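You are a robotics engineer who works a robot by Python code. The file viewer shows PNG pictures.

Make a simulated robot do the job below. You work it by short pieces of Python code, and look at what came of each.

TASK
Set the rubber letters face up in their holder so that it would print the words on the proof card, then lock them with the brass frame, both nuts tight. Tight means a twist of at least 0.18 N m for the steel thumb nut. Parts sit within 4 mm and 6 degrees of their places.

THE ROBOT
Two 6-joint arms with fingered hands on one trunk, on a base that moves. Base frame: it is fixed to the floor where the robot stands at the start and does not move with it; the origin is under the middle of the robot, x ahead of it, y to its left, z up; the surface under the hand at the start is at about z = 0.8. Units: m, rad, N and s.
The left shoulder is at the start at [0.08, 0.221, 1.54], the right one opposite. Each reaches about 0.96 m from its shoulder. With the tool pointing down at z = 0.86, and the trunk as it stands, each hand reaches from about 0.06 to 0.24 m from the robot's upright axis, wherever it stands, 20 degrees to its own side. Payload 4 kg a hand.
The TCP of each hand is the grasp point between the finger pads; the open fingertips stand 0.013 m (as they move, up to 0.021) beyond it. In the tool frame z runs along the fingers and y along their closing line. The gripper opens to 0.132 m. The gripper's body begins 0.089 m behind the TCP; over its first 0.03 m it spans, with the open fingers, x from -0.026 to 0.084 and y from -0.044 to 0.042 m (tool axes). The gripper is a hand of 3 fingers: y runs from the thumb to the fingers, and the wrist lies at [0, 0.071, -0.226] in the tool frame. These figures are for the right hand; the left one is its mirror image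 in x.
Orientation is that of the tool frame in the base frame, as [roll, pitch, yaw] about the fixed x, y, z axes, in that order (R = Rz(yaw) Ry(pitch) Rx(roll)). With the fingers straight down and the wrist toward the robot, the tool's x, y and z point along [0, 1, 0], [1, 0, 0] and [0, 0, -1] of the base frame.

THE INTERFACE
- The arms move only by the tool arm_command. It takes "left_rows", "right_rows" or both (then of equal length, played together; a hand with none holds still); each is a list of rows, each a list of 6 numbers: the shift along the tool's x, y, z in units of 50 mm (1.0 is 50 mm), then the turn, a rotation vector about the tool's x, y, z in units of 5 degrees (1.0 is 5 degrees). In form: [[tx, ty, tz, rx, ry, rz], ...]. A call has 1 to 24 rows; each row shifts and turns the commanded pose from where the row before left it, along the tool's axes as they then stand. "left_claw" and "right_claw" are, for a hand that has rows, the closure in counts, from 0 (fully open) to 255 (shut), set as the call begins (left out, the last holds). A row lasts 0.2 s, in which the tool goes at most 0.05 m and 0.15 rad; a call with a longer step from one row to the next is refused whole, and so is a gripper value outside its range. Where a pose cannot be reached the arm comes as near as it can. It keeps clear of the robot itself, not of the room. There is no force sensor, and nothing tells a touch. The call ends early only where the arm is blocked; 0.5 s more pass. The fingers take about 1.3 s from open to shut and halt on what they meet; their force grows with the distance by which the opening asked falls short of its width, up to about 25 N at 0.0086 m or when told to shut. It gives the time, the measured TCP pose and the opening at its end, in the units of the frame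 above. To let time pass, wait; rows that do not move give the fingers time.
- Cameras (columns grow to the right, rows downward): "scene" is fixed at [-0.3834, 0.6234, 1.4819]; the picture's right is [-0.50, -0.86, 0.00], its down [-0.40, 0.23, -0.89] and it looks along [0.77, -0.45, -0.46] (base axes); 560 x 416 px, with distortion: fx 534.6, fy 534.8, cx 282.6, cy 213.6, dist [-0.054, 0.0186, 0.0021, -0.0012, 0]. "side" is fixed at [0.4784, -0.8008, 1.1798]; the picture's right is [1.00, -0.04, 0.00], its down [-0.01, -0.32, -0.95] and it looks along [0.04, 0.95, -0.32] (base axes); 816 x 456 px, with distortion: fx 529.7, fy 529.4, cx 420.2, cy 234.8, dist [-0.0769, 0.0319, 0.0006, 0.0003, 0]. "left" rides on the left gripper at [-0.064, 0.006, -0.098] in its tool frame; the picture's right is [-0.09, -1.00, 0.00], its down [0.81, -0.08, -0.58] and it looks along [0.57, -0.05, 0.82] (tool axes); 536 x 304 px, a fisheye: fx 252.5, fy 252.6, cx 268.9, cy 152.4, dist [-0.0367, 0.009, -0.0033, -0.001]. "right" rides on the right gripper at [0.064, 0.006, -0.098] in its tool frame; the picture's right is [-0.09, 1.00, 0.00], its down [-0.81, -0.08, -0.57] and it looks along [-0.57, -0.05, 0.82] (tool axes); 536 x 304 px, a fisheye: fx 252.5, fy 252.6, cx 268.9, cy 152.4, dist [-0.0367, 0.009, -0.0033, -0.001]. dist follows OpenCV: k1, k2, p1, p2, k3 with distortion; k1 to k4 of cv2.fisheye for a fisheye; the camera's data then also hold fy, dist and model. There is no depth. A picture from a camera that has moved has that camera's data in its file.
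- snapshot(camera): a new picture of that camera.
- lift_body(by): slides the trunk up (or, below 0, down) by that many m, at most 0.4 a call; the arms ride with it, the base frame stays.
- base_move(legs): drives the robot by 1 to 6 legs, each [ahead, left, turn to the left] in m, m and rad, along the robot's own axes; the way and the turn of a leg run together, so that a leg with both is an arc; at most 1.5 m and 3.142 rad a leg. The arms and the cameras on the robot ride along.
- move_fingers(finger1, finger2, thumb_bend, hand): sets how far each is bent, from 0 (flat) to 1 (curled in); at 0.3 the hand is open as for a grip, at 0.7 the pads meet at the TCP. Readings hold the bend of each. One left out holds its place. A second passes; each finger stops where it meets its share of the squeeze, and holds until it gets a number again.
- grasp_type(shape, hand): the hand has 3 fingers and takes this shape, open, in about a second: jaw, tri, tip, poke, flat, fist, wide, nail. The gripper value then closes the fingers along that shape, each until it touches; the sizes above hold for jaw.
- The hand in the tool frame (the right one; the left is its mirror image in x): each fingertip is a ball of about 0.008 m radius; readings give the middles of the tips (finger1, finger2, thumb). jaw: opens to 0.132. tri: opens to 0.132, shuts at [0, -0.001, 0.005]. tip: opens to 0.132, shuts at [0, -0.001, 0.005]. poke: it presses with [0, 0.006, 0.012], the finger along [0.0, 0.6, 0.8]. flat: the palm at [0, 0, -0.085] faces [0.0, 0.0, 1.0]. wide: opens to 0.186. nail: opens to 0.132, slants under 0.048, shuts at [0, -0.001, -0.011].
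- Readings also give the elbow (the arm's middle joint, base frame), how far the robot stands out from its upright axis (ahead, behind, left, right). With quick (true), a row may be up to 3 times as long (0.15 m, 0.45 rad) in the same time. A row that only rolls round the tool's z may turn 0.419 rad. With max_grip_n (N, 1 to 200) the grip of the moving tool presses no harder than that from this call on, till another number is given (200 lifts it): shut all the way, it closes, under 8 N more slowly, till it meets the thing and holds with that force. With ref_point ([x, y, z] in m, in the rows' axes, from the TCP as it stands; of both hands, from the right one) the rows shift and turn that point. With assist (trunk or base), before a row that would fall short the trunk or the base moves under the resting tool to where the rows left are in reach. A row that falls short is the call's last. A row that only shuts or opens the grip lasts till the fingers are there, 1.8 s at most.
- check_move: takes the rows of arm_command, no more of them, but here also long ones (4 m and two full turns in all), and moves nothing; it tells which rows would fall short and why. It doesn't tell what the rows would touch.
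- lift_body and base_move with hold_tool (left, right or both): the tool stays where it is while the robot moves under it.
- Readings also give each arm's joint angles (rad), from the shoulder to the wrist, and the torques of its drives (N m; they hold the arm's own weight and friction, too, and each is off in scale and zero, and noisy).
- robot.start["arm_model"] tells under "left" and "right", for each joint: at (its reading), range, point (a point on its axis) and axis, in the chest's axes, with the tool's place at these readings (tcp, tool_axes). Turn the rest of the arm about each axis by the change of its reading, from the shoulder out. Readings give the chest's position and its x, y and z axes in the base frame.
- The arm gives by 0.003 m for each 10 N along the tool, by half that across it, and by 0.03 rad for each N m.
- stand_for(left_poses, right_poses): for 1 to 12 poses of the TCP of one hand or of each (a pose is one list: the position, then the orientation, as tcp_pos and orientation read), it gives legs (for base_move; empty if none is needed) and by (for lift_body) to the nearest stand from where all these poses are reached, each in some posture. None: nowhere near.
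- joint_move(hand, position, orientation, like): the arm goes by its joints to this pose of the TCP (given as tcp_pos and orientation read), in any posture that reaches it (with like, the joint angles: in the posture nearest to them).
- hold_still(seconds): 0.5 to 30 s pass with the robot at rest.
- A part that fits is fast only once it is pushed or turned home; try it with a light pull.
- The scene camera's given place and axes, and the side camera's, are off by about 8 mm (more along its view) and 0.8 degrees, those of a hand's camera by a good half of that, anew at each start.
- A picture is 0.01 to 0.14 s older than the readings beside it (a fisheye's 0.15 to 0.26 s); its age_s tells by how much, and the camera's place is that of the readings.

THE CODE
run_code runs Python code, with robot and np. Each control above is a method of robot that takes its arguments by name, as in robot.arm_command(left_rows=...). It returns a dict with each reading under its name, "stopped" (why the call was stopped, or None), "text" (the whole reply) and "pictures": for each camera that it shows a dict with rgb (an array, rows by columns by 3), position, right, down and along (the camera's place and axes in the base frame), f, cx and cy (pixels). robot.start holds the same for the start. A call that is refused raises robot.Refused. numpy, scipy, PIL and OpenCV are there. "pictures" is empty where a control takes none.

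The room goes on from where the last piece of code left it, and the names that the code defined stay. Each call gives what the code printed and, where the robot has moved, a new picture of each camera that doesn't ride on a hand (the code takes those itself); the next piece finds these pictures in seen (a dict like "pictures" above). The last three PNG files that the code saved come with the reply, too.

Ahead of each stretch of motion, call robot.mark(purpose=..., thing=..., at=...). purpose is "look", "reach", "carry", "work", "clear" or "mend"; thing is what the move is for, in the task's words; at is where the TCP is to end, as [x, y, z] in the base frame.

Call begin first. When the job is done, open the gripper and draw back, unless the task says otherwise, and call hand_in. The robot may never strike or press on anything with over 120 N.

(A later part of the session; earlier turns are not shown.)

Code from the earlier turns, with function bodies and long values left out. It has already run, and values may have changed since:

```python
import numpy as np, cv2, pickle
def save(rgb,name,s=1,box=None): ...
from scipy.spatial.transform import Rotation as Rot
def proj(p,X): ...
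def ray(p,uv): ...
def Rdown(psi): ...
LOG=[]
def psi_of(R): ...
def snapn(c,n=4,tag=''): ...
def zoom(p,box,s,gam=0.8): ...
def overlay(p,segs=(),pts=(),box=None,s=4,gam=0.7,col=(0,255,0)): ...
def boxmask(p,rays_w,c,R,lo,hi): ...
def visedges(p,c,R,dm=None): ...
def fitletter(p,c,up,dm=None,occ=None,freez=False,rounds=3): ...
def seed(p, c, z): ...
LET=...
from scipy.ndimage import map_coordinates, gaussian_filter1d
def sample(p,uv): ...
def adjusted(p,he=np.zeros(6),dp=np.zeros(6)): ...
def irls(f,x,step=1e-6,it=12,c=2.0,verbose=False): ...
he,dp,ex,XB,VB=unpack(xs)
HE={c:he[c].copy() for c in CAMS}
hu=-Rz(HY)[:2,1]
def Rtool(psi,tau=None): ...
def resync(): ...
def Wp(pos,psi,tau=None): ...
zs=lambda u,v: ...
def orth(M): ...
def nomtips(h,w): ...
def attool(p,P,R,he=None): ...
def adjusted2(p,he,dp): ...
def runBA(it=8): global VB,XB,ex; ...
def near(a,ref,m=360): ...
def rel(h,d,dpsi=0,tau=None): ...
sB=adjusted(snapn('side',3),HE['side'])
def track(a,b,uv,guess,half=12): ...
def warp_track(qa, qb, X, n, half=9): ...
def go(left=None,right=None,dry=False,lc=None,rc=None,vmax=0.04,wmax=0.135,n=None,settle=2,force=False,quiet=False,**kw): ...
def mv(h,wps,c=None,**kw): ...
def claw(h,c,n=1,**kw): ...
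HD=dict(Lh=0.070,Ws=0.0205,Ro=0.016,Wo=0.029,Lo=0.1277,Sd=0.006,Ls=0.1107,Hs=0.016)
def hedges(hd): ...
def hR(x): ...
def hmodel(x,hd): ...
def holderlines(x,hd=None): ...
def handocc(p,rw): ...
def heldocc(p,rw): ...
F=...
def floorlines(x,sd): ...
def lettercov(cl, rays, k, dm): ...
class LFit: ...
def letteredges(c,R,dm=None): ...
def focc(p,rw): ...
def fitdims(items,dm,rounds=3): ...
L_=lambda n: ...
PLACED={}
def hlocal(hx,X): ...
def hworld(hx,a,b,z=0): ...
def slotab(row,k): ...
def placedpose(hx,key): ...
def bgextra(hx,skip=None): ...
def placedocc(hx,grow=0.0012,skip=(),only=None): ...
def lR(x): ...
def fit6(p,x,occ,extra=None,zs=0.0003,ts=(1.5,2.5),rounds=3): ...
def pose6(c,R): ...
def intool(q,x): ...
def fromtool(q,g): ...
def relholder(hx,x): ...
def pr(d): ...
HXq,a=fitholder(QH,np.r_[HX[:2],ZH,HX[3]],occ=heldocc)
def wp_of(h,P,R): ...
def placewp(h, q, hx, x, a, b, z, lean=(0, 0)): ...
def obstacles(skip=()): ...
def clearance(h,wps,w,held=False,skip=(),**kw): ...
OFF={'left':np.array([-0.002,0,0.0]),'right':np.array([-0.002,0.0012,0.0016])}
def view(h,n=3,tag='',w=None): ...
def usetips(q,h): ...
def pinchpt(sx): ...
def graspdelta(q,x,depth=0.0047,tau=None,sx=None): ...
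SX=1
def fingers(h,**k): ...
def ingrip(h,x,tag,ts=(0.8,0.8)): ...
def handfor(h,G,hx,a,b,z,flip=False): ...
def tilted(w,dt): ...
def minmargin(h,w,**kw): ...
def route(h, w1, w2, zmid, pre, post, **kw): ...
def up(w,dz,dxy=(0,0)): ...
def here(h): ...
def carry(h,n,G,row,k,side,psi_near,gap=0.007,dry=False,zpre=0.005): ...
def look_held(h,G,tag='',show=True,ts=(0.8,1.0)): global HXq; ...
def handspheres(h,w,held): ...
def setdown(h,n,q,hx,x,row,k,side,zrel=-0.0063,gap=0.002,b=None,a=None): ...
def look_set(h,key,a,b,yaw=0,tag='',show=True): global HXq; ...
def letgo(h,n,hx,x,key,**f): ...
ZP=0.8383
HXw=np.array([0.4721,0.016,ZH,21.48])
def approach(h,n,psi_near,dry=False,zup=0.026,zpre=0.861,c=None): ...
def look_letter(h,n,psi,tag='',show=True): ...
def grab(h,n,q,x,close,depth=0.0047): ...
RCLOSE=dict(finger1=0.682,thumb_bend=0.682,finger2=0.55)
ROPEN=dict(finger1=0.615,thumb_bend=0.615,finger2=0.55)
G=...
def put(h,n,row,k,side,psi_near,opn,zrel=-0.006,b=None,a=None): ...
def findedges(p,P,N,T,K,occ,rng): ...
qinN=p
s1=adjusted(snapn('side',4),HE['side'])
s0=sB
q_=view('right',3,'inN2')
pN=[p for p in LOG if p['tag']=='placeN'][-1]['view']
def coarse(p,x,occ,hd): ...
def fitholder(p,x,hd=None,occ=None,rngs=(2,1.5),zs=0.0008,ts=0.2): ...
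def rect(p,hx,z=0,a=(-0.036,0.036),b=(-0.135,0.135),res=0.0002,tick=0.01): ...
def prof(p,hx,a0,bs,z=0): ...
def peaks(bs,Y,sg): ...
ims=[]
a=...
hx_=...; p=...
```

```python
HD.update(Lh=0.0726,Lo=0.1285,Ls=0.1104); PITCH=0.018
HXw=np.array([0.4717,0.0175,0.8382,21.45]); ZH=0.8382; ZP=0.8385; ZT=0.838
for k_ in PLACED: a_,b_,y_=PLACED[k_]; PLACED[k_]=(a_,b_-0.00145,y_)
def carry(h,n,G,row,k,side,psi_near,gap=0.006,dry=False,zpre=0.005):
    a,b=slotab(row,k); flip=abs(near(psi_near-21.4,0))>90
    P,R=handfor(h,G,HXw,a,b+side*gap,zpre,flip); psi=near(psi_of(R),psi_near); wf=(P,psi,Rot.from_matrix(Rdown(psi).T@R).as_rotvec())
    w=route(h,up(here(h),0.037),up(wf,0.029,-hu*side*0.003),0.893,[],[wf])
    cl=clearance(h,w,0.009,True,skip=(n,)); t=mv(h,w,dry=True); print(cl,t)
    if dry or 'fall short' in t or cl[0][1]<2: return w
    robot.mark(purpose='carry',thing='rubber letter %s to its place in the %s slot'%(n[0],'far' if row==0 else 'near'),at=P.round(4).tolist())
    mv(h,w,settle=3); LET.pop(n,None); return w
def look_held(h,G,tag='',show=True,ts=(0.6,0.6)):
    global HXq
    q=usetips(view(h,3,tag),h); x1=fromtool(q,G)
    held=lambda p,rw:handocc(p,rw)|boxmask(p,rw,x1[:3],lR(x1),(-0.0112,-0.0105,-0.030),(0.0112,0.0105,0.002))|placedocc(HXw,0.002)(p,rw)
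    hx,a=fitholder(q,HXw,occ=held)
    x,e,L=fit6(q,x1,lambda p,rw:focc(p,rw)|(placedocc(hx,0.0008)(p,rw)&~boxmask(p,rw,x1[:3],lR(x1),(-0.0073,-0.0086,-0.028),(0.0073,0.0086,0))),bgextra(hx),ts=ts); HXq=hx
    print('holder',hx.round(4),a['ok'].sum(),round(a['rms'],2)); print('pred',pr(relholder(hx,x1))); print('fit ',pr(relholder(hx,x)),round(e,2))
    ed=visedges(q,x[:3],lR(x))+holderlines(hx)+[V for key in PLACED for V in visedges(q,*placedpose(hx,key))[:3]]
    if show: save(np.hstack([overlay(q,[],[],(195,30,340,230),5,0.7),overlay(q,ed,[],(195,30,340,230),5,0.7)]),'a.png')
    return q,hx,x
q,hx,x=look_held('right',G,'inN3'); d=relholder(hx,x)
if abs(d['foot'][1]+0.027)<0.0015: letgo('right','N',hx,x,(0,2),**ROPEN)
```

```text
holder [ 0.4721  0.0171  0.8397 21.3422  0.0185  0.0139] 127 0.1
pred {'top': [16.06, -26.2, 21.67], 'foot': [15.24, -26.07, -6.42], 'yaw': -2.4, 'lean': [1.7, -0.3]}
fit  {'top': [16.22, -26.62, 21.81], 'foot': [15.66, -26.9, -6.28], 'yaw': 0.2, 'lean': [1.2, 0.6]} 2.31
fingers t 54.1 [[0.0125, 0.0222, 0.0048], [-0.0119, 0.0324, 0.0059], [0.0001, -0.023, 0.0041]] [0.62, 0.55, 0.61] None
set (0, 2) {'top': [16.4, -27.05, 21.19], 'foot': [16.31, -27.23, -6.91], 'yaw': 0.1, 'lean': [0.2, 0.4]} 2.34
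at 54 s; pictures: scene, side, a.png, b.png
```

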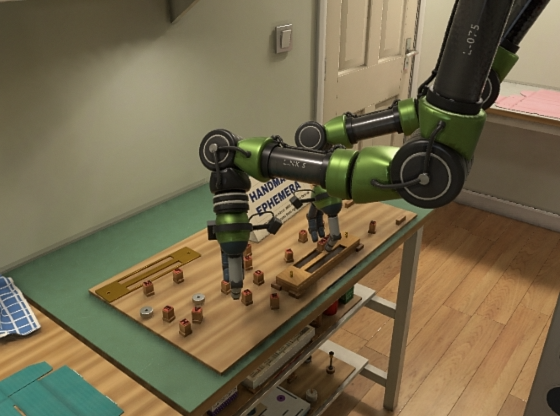

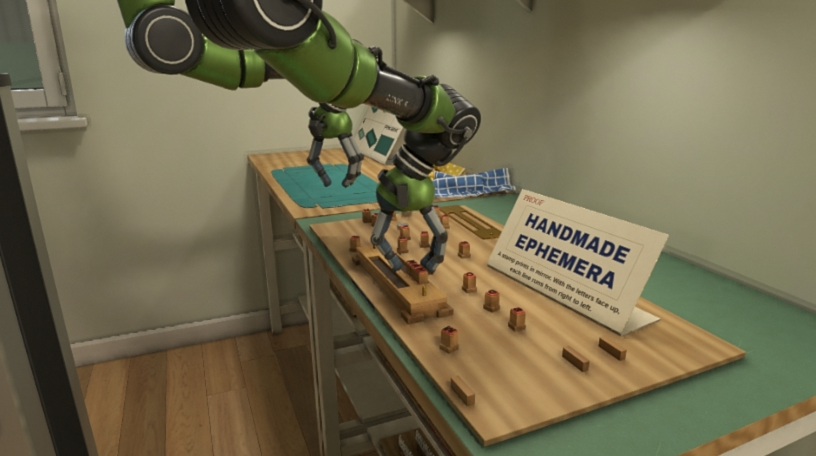

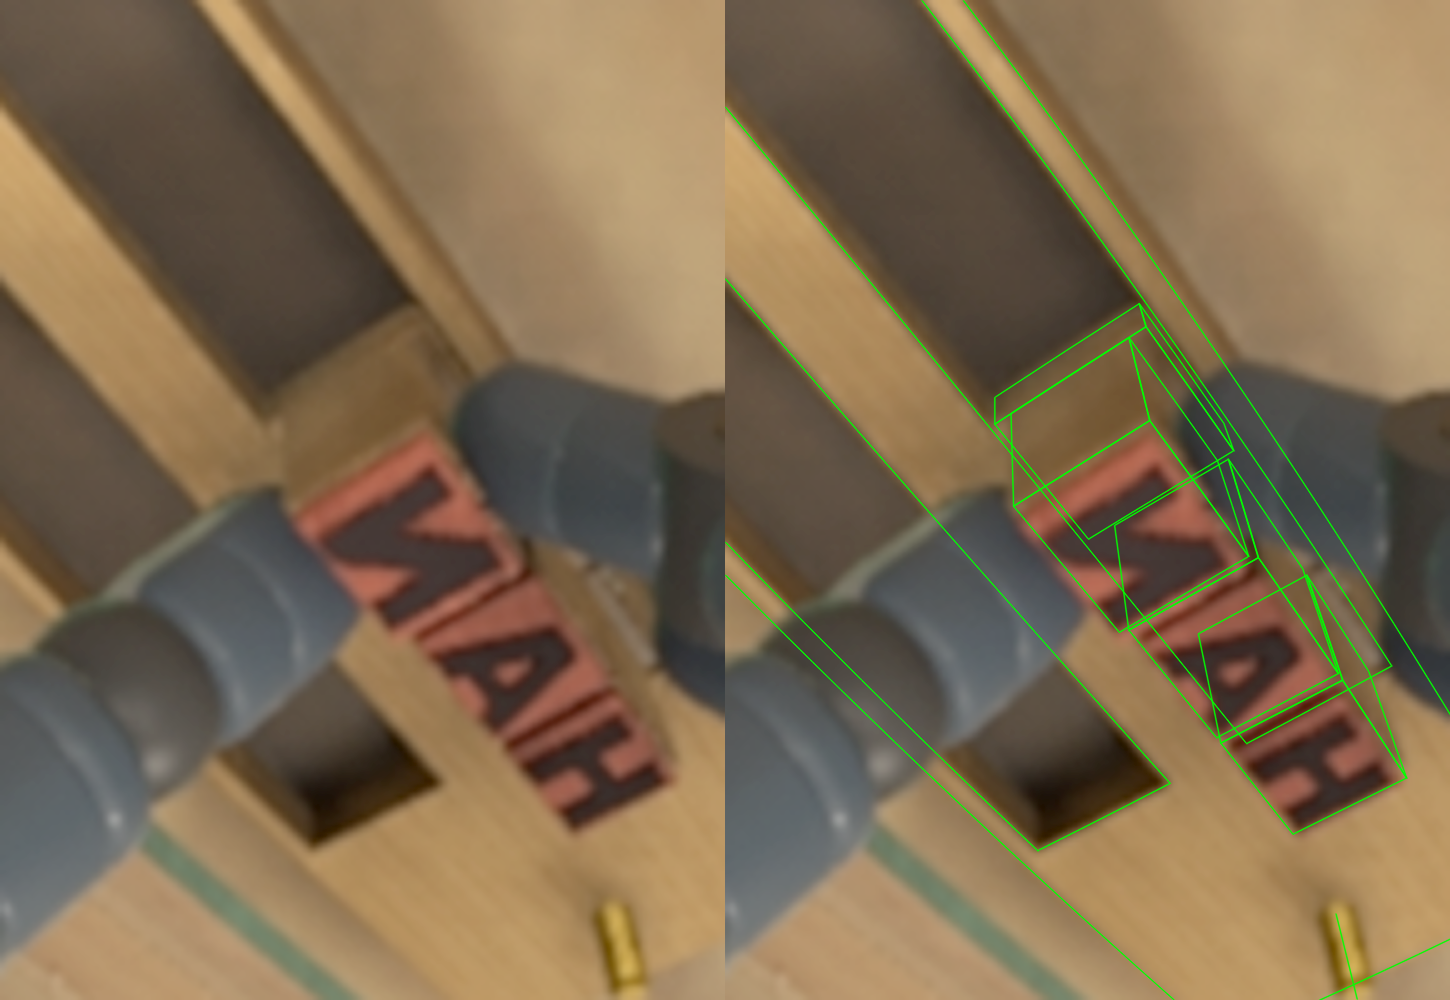

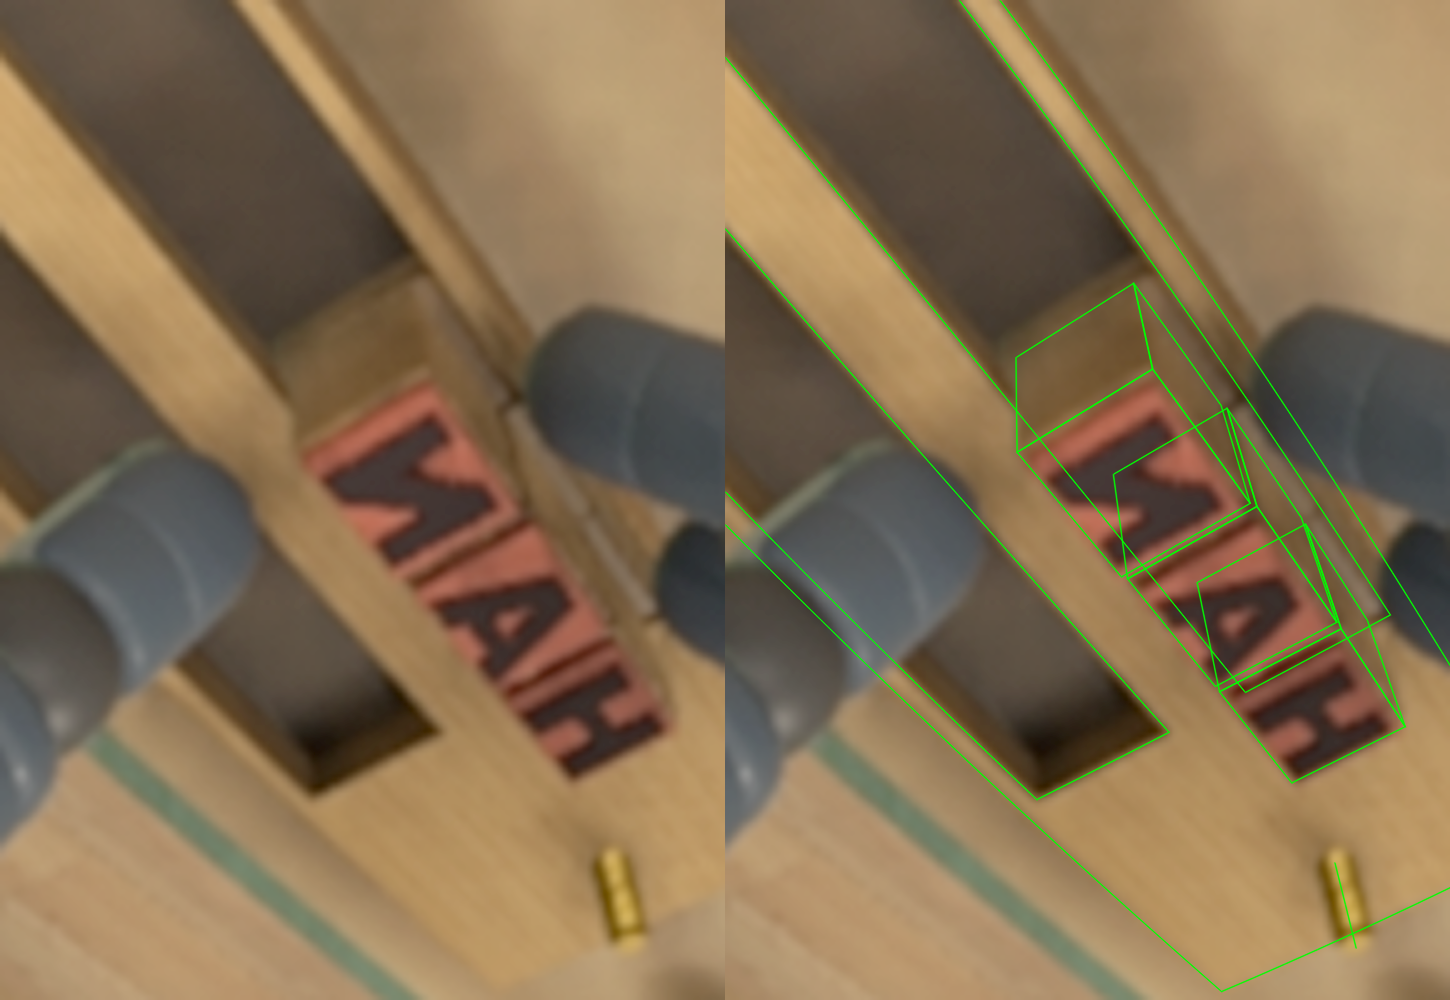

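```python
YOFF=25.5
good,q,x=approach('right','D1',103)
if good: G=grab('right','D1',q,x,RCLOSE)
```

```text
route margin 0.13 lean 0 bulge 0.000
right rows 17 least margin 0.129 joint 5 row 6 jump 0.14 end [-0.34  0.46  0.    0.7  -0.54 -1.49 -0.96] min q4 0.70
[((0, 0), 5.0, 0), ((0, 1), 5.9, 0), ((0, 2), 6.4, 0), ('holder', 11.7, 0)] every row is in reach
right t 58.1 at [ 0.6221 -0.08    0.8593] err mm [-0.8  0.3  0.1] deg [-0.1   0.27 -0.06] w 0.0325 cz 1.5768
D1 [  0.6149  -0.0784   0.8385 127.5725] res 2.13 vs map mm [-0.4  1.1] -1.4 delta [ -0.7   1.5 -22.2] -1.4
right t 59.4 at [ 0.6214 -0.0763  0.8381] err mm [-0.8  2.5  1.1] deg [0.19 0.04 0.24] w 0.0325 cz 1.5768
before closing [-0.9 -0.3  0.1] 0.837 2.31
fingers t 60.7 [[0.0119, 0.0134, 0.0054], [-0.0119, 0.0324, 0.0059], [0.0, -0.0127, 0.0038]] [0.67, 0.55, 0.68] None
grip [ 6.42  0.58 -0.16] yaw in hand 26.8 lean [0.1 0. ] 2.02
at 61 s; pictures: scene, side, a.png, b.png
```

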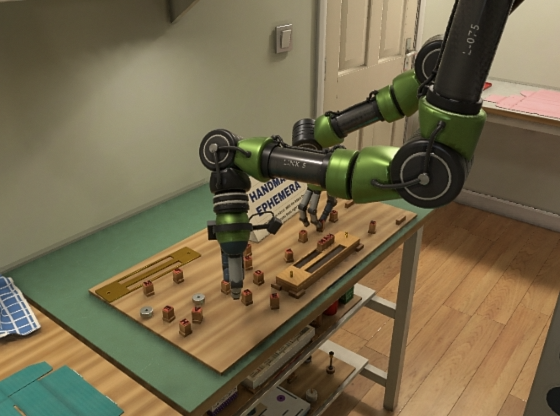

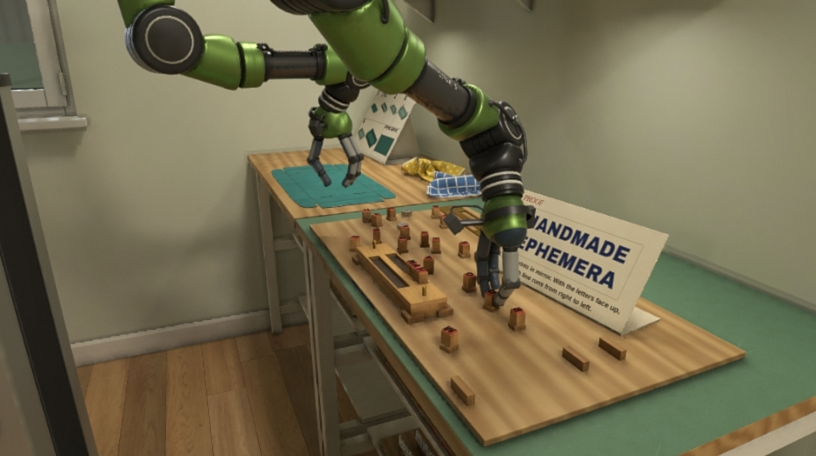

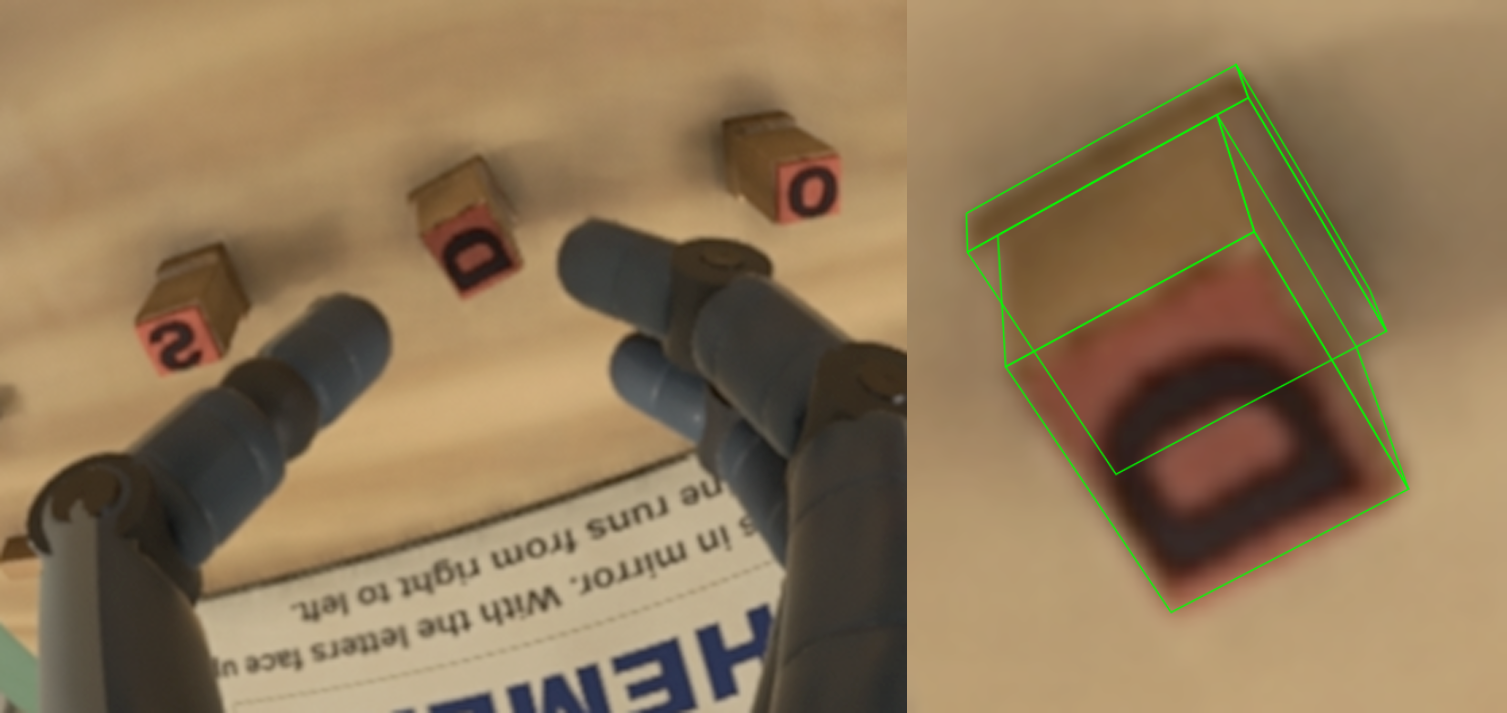

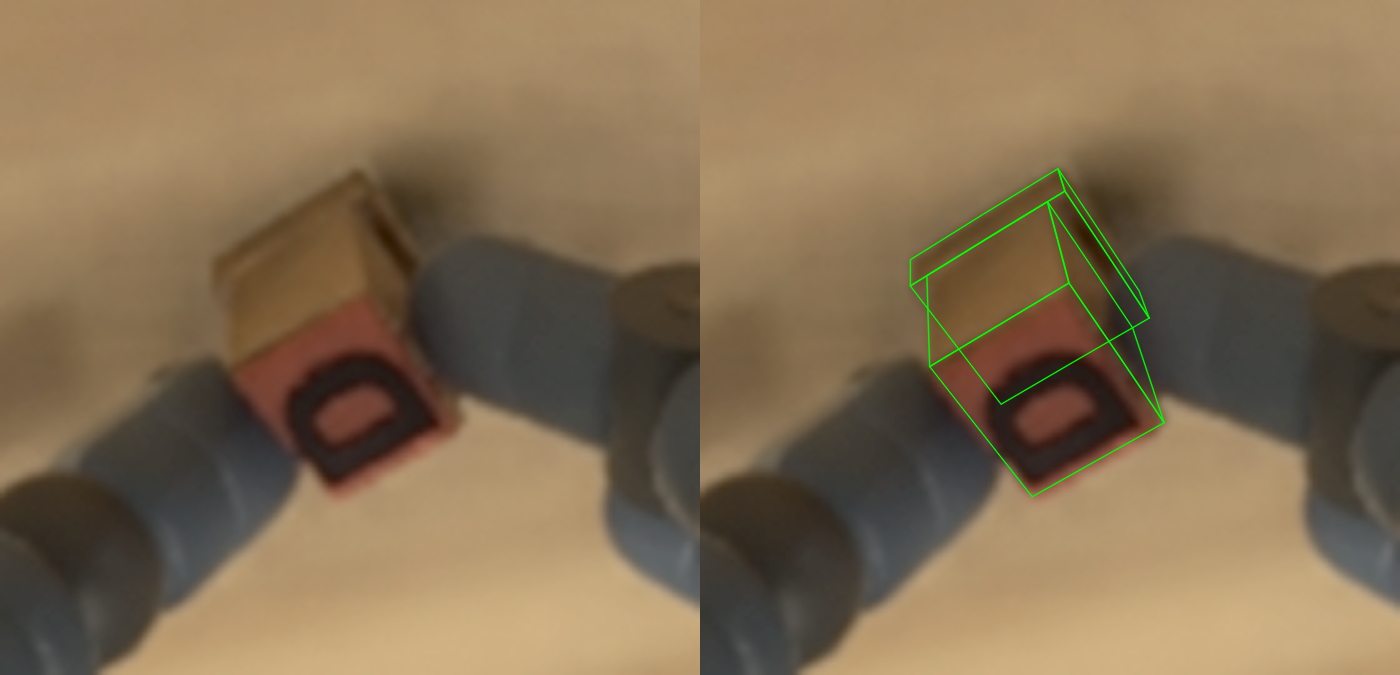

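```python
put('right','D1',0,3,1,-3,ROPEN)
```

```text
route margin 0.10 lean 0 bulge 0.000
right rows 17 least margin 0.097 joint 5 row 8 jump 0.14 end [-0.5   0.34  0.    0.93  0.49 -1.64  0.91] min q4 0.66
[('holder', 4.0, 59), ((0, 2), 4.4, 59), ((0, 1), 6.2, 59), ((0, 0), 12.5, 37)] every row is in reach
right t 64.9 at [0.4857 0.013  0.8702] err mm [-1.7  0.9  0.2] deg [-0.19 -0.15  0.18] w 0.0128 cz 1.577
holder [ 0.4719  0.0177  0.8388 21.5005  0.1322  0.011 ] 130 0.11
pred {'top': [15.12, -3.47, 32.02], 'foot': [15.15, -3.6, 3.92], 'yaw': 0.0, 'lean': [-0.0, 0.2]}
fit  {'top': [15.76, -3.6, 32.33], 'foot': [16.34, -3.72, 4.24], 'yaw': 2.8, 'lean': [-1.2, 0.3]} 2.27
right t 66.6 at [0.4882 0.009  0.8604] err mm [-1.1  1.7  0.6] deg [-0.21  0.07 -0.05] w 0.0127 cz 1.577
holder [ 0.4718  0.0177  0.8382 21.5014  0.0461 -0.0088] 125 0.09
pred {'top': [16.29, -8.97, 22.69], 'foot': [16.23, -8.91, -5.41], 'yaw': -0.1, 'lean': [0.1, -0.1]}
fit  {'top': [16.16, -8.87, 22.93], 'foot': [16.22, -8.84, -5.17], 'yaw': -1.1, 'lean': [-0.1, -0.1]} 2.18
target 16.0 -9.0 OK
fingers t 67.8 [[0.0126, 0.0219, 0.0053], [-0.0119, 0.0324, 0.0059], [0.001, -0.0247, 0.0041]] [0.61, 0.55, 0.61] None
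set (0, 3) {'top': [16.51, -7.24, 21.21], 'foot': [16.43, -7.37, -6.89], 'yaw': -2.2, 'lean': [0.2, 0.3]} 2.47
at 68 s; pictures: scene, side, a.png, b.png
```

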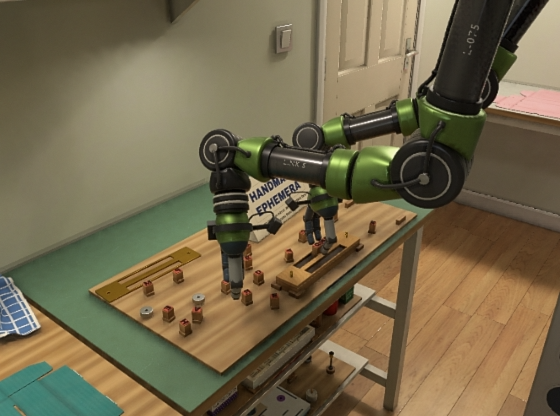

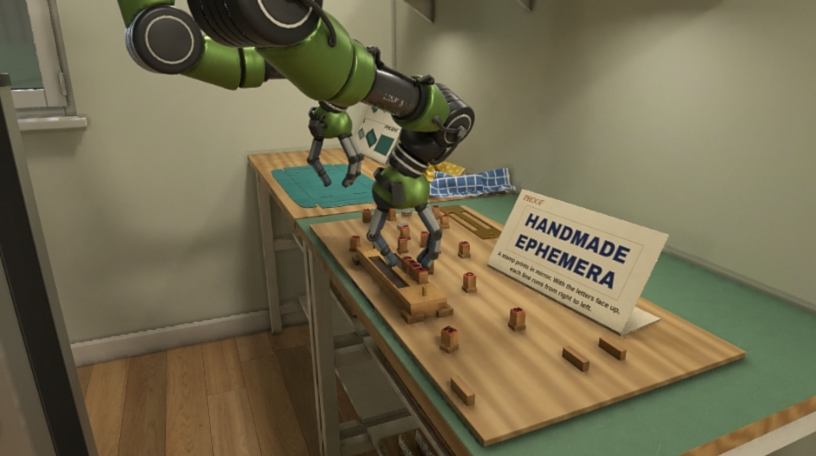

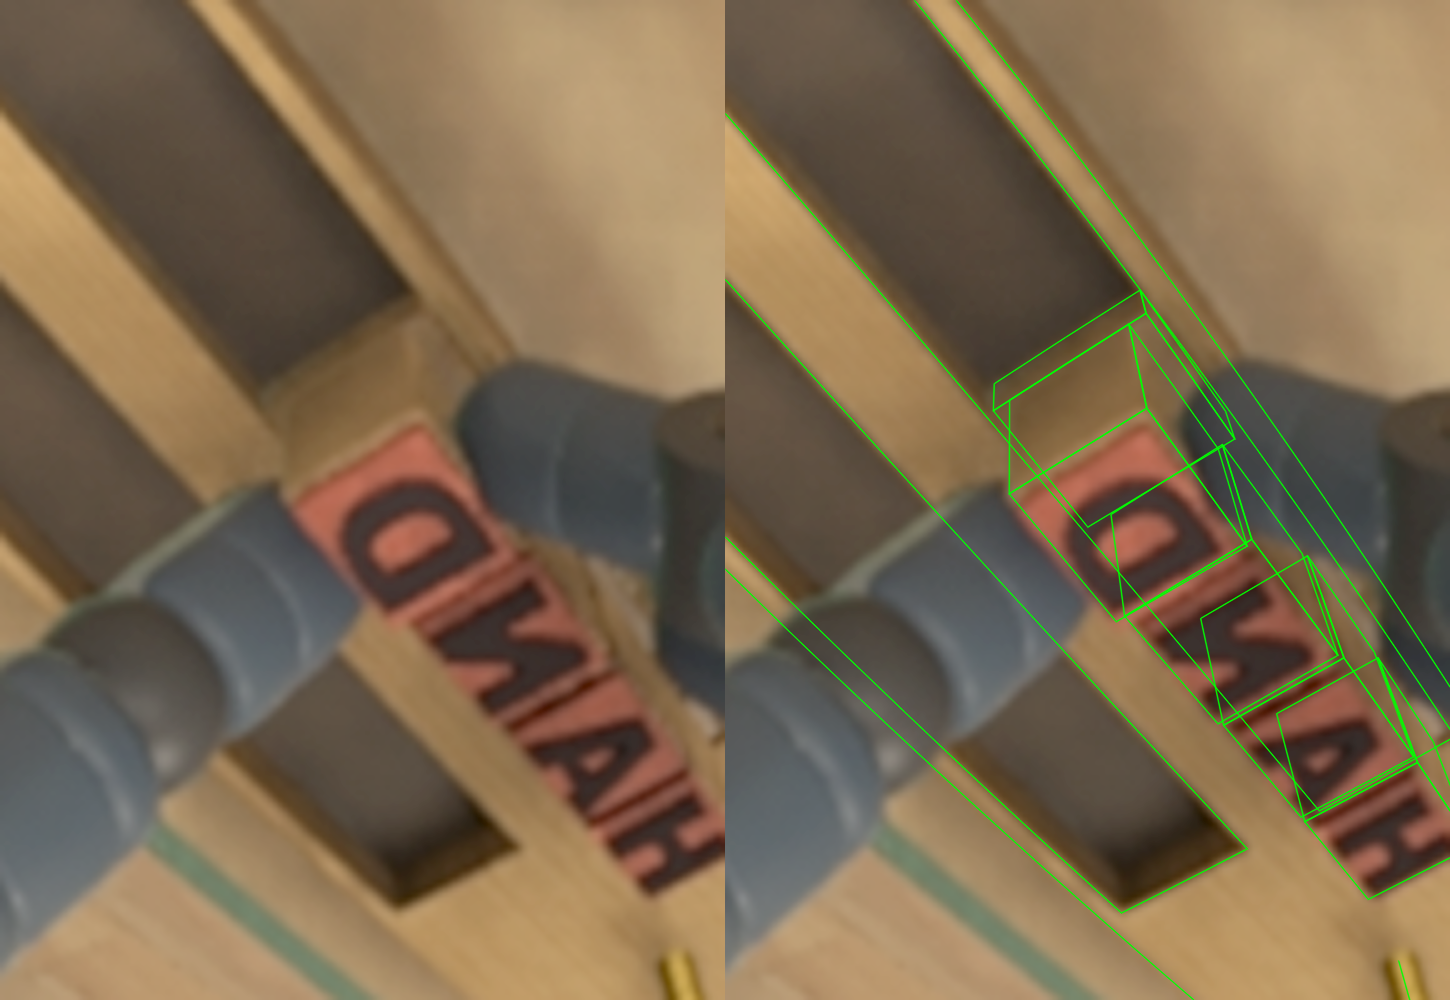

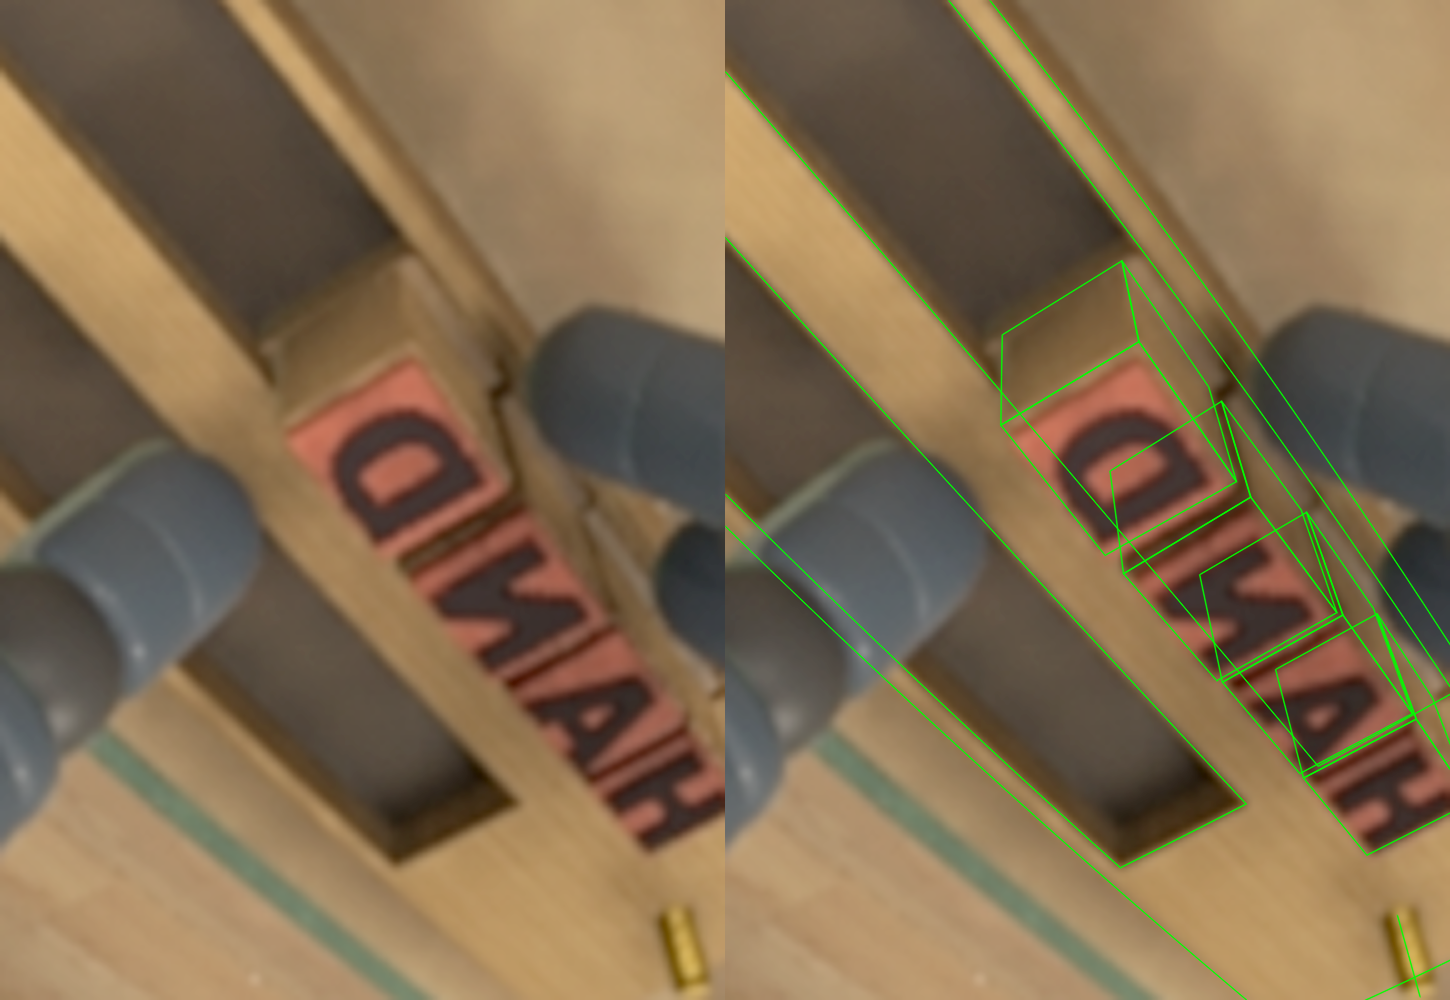

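```python
def approach(h,n,psi_near,dry=False,zup=0.026,zpre=0.861,c=None,pre=None):
    x=LET[n]; psi=near(x[2]-SX*YOFF,psi_near,180); R=Rtool(psi)
    P=np.r_[x[:2],ZT-0.0047]-R@pinchpt(SX)-OFF[h]; P[2]=zpre-OFF[h][2]
    wf=Wp(P,psi); w=route(h,up(here(h),zup),up(wf,0.012),0.88,[],[wf])
    cl=clearance(h,w,0.028); t=mv(h,w,dry=True); print(cl,t)
    if dry or 'fall short' in t or cl[0][1]<0: return False,None,None
    robot.mark(purpose='reach',thing='rubber letter '+n[0],at=P.round(4).tolist())
    mv(h,w,settle=0 if pre else 3,c=c)
    if pre: fingers(h,**pre)
    return look_letter(h,n,psi+SX*YOFF,'pre'+n)
SX=-1; YOFF=26
R2CLOSE=dict(finger2=0.682,thumb_bend=0.682,finger1=0.55); R2OPEN=dict(finger2=0.615,thumb_bend=0.615,finger1=0.55)
good,q,x=approach('right','M1',-114,pre=R2OPEN)
if good: G=grab('right','M1',q,x,R2CLOSE)
```

```text
route margin 0.31 lean 0 bulge 0.000
right rows 17 least margin 0.333 joint 5 row 1 jump 0.09 end [-0.   -0.13  0.    1.48  0.51 -0.96  2.15] min q4 0.97
[((0, 1), 3.2, 0), ((0, 2), 5.3, 0), ((0, 3), 6.7, 0), ((0, 0), 8.6, 0)] every row is in reach
right t 71.8 at [ 0.5455 -0.1951  0.862 ] err mm [-1.3 -0.1  1.6] deg [ 0.04 -0.14 -0.06] w 0.0328 cz 1.5767
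fingers t 72.7 [[0.0122, 0.0319, 0.0046], [-0.0119, 0.0245, 0.0065], [0.001, -0.0247, 0.0041]] [0.55, 0.6, 0.61] None
M1 [   0.5396   -0.1898    0.8385 -140.0204] res 2.41 vs map mm [0.  1.8] -0.0 delta [  0.2   2.7 -23.4] 0.0
right t 73.7 at [ 0.5463 -0.191   0.8391] err mm [-0.6  1.3  2.1] deg [-0.06 -0.1  -0.08] w 0.0423 cz 1.5767
before closing [0.5 0.1 0.6] 0.8359 2.6
fingers t 75.1 [[0.0122, 0.0319, 0.0046], [-0.0129, 0.0133, 0.0059], [-0.0005, -0.0144, 0.0052]] [0.55, 0.67, 0.68] None
grip [-7.83  1.    0.17] yaw in hand -26.4 lean [1.1 0.1] 2.69
at 75 s; pictures: scene, side, a.png, b.png
```

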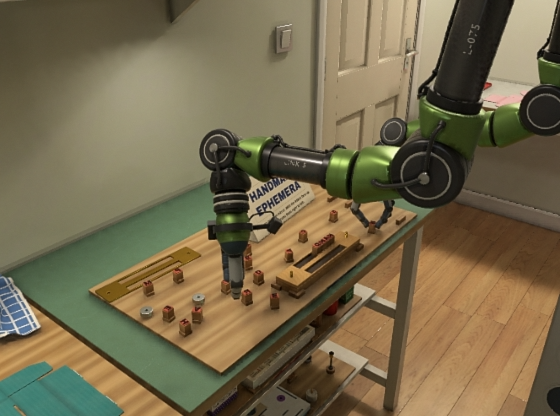

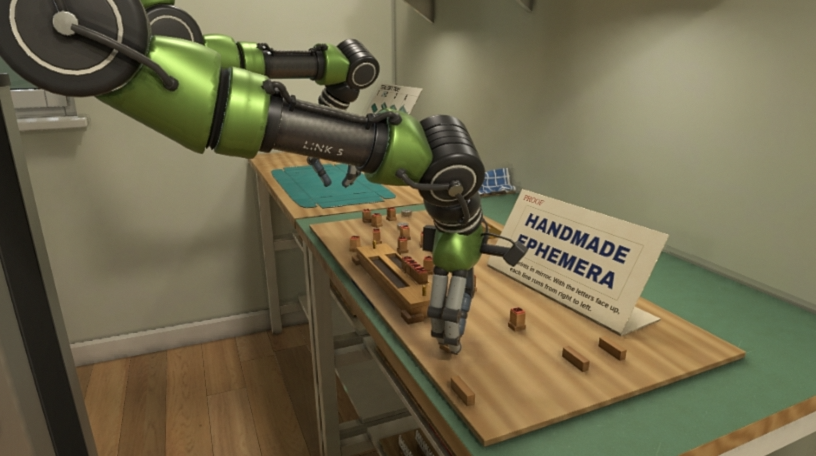

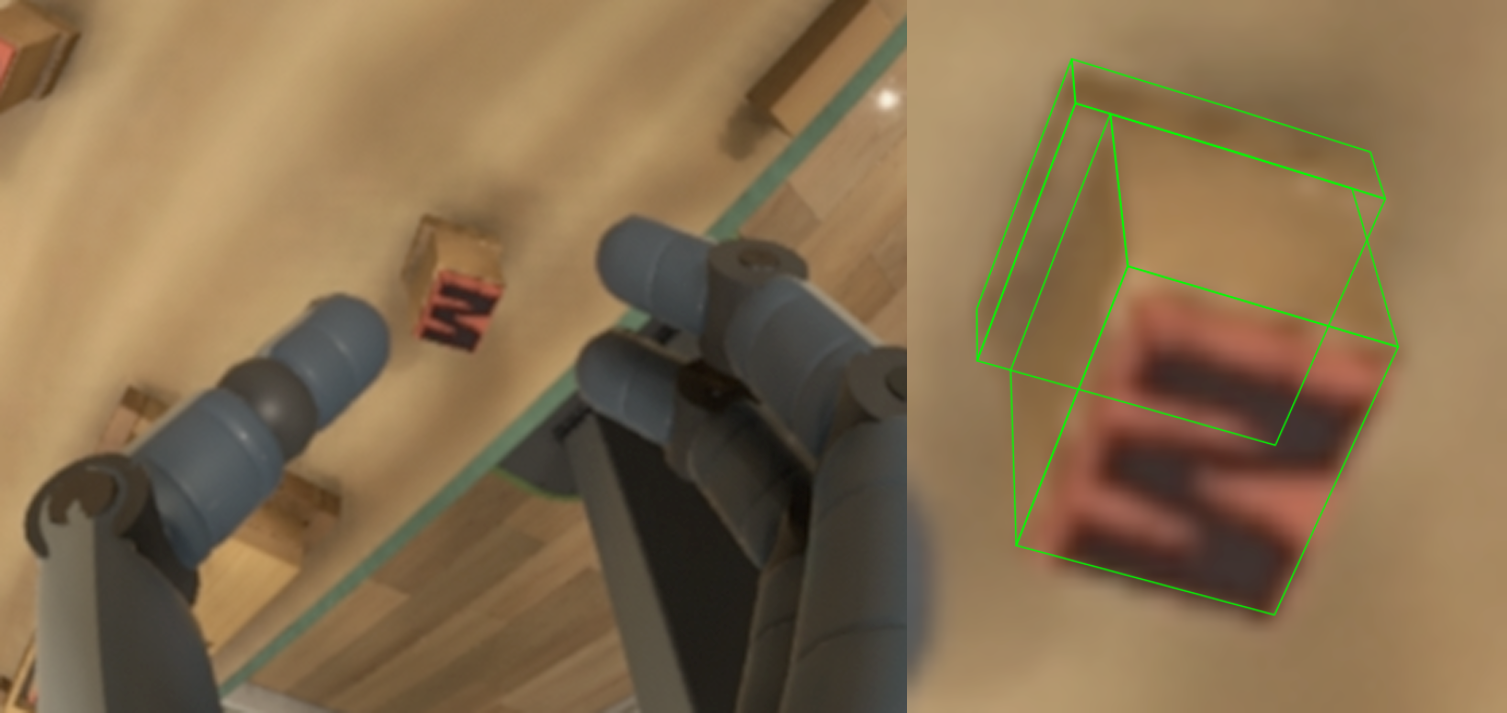

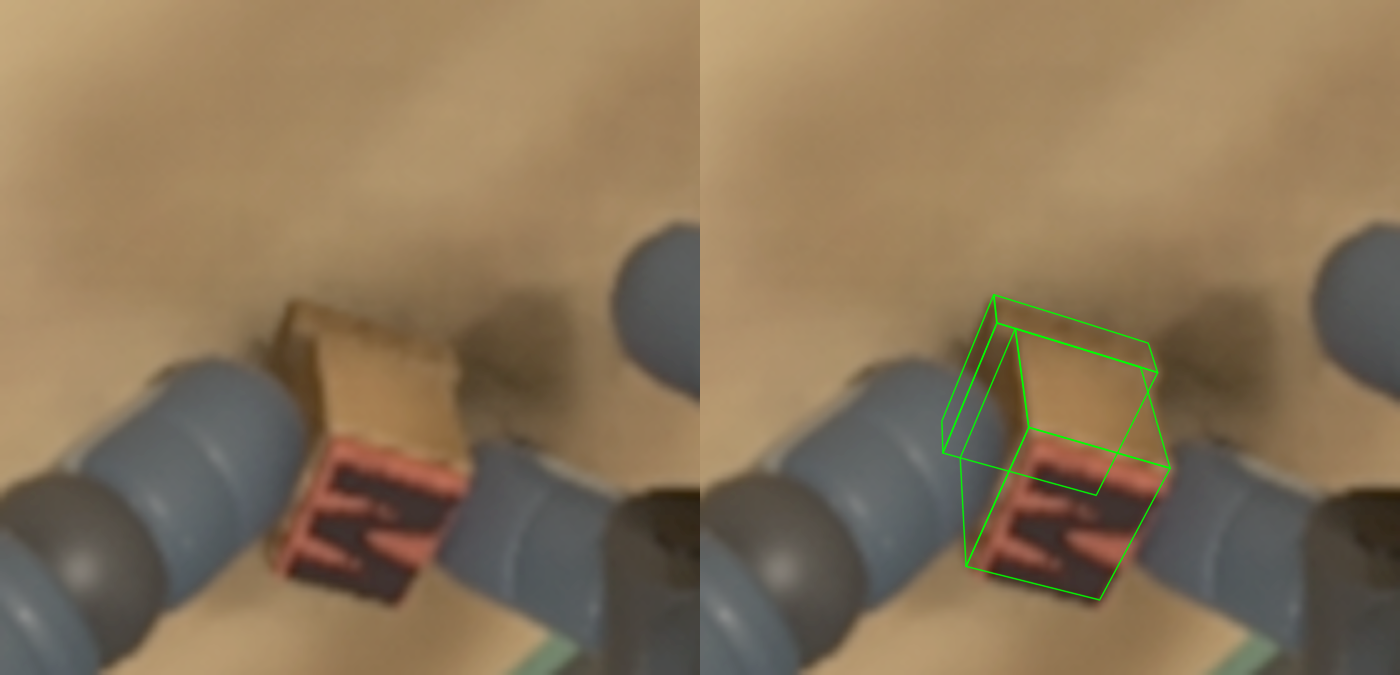

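```python
put('right','M1',0,4,1,47,R2OPEN,zrel=-0.0065,b=0.0086)
```

```text
route margin 0.10 lean 0 bulge 0.000
right rows 24 least margin 0.101 joint 5 row 20 jump 0.14 end [-0.64  0.54  0.    0.61  0.09 -1.76  0.17] min q4 0.61
[('holder', 3.5, 59), ((0, 3), 3.5, 59), ((0, 0), 4.8, 38), ((0, 1), 5.7, 41)] every row is in reach
right t 81.1 at [0.4728 0.0416 0.8691] err mm [-2.5  0.8 -0.5] deg [-0.12  0.06  0.15] w 0.0312 cz 1.5767
holder [ 0.4719  0.0174  0.8394 21.5073 -0.0237  0.0048] 89 0.1
pred {'top': [15.01, 15.39, 30.8], 'foot': [14.99, 15.38, 2.7], 'yaw': 0.0, 'lean': [0.0, 0.0]}
fit  {'top': [15.5, 15.24, 30.87], 'foot': [15.51, 15.08, 2.77], 'yaw': -1.6, 'lean': [-0.0, 0.3]} 2.45
right t 82.8 at [0.4773 0.036  0.8617] err mm [-0.8  1.3  1.3] deg [-0.02 -0.26 -0.3 ] w 0.0312 cz 1.5767
holder [ 0.4721  0.0178  0.8389 21.5217 -0.0153  0.0206] 84 0.1
pred {'top': [16.12, 8.32, 22.49], 'foot': [16.21, 8.31, -5.61], 'yaw': -0.2, 'lean': [-0.2, 0.0]}
fit  {'top': [15.93, 8.54, 22.65], 'foot': [16.45, 8.31, -5.45], 'yaw': -0.5, 'lean': [-1.0, 0.5]} 2.35
target 16.0 8.6 OK
fingers t 84.0 [[0.0122, 0.0319, 0.0046], [-0.0119, 0.0219, 0.0051], [-0.0007, -0.0237, 0.0034]] [0.55, 0.62, 0.61] None
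set (0, 4) {'top': [16.58, 8.69, 19.29], 'foot': [16.9, 8.71, -8.8], 'yaw': 3.1, 'lean': [-0.7, -0.0]} 2.58
at 84 s; pictures: scene, side, a.png, b.png
```

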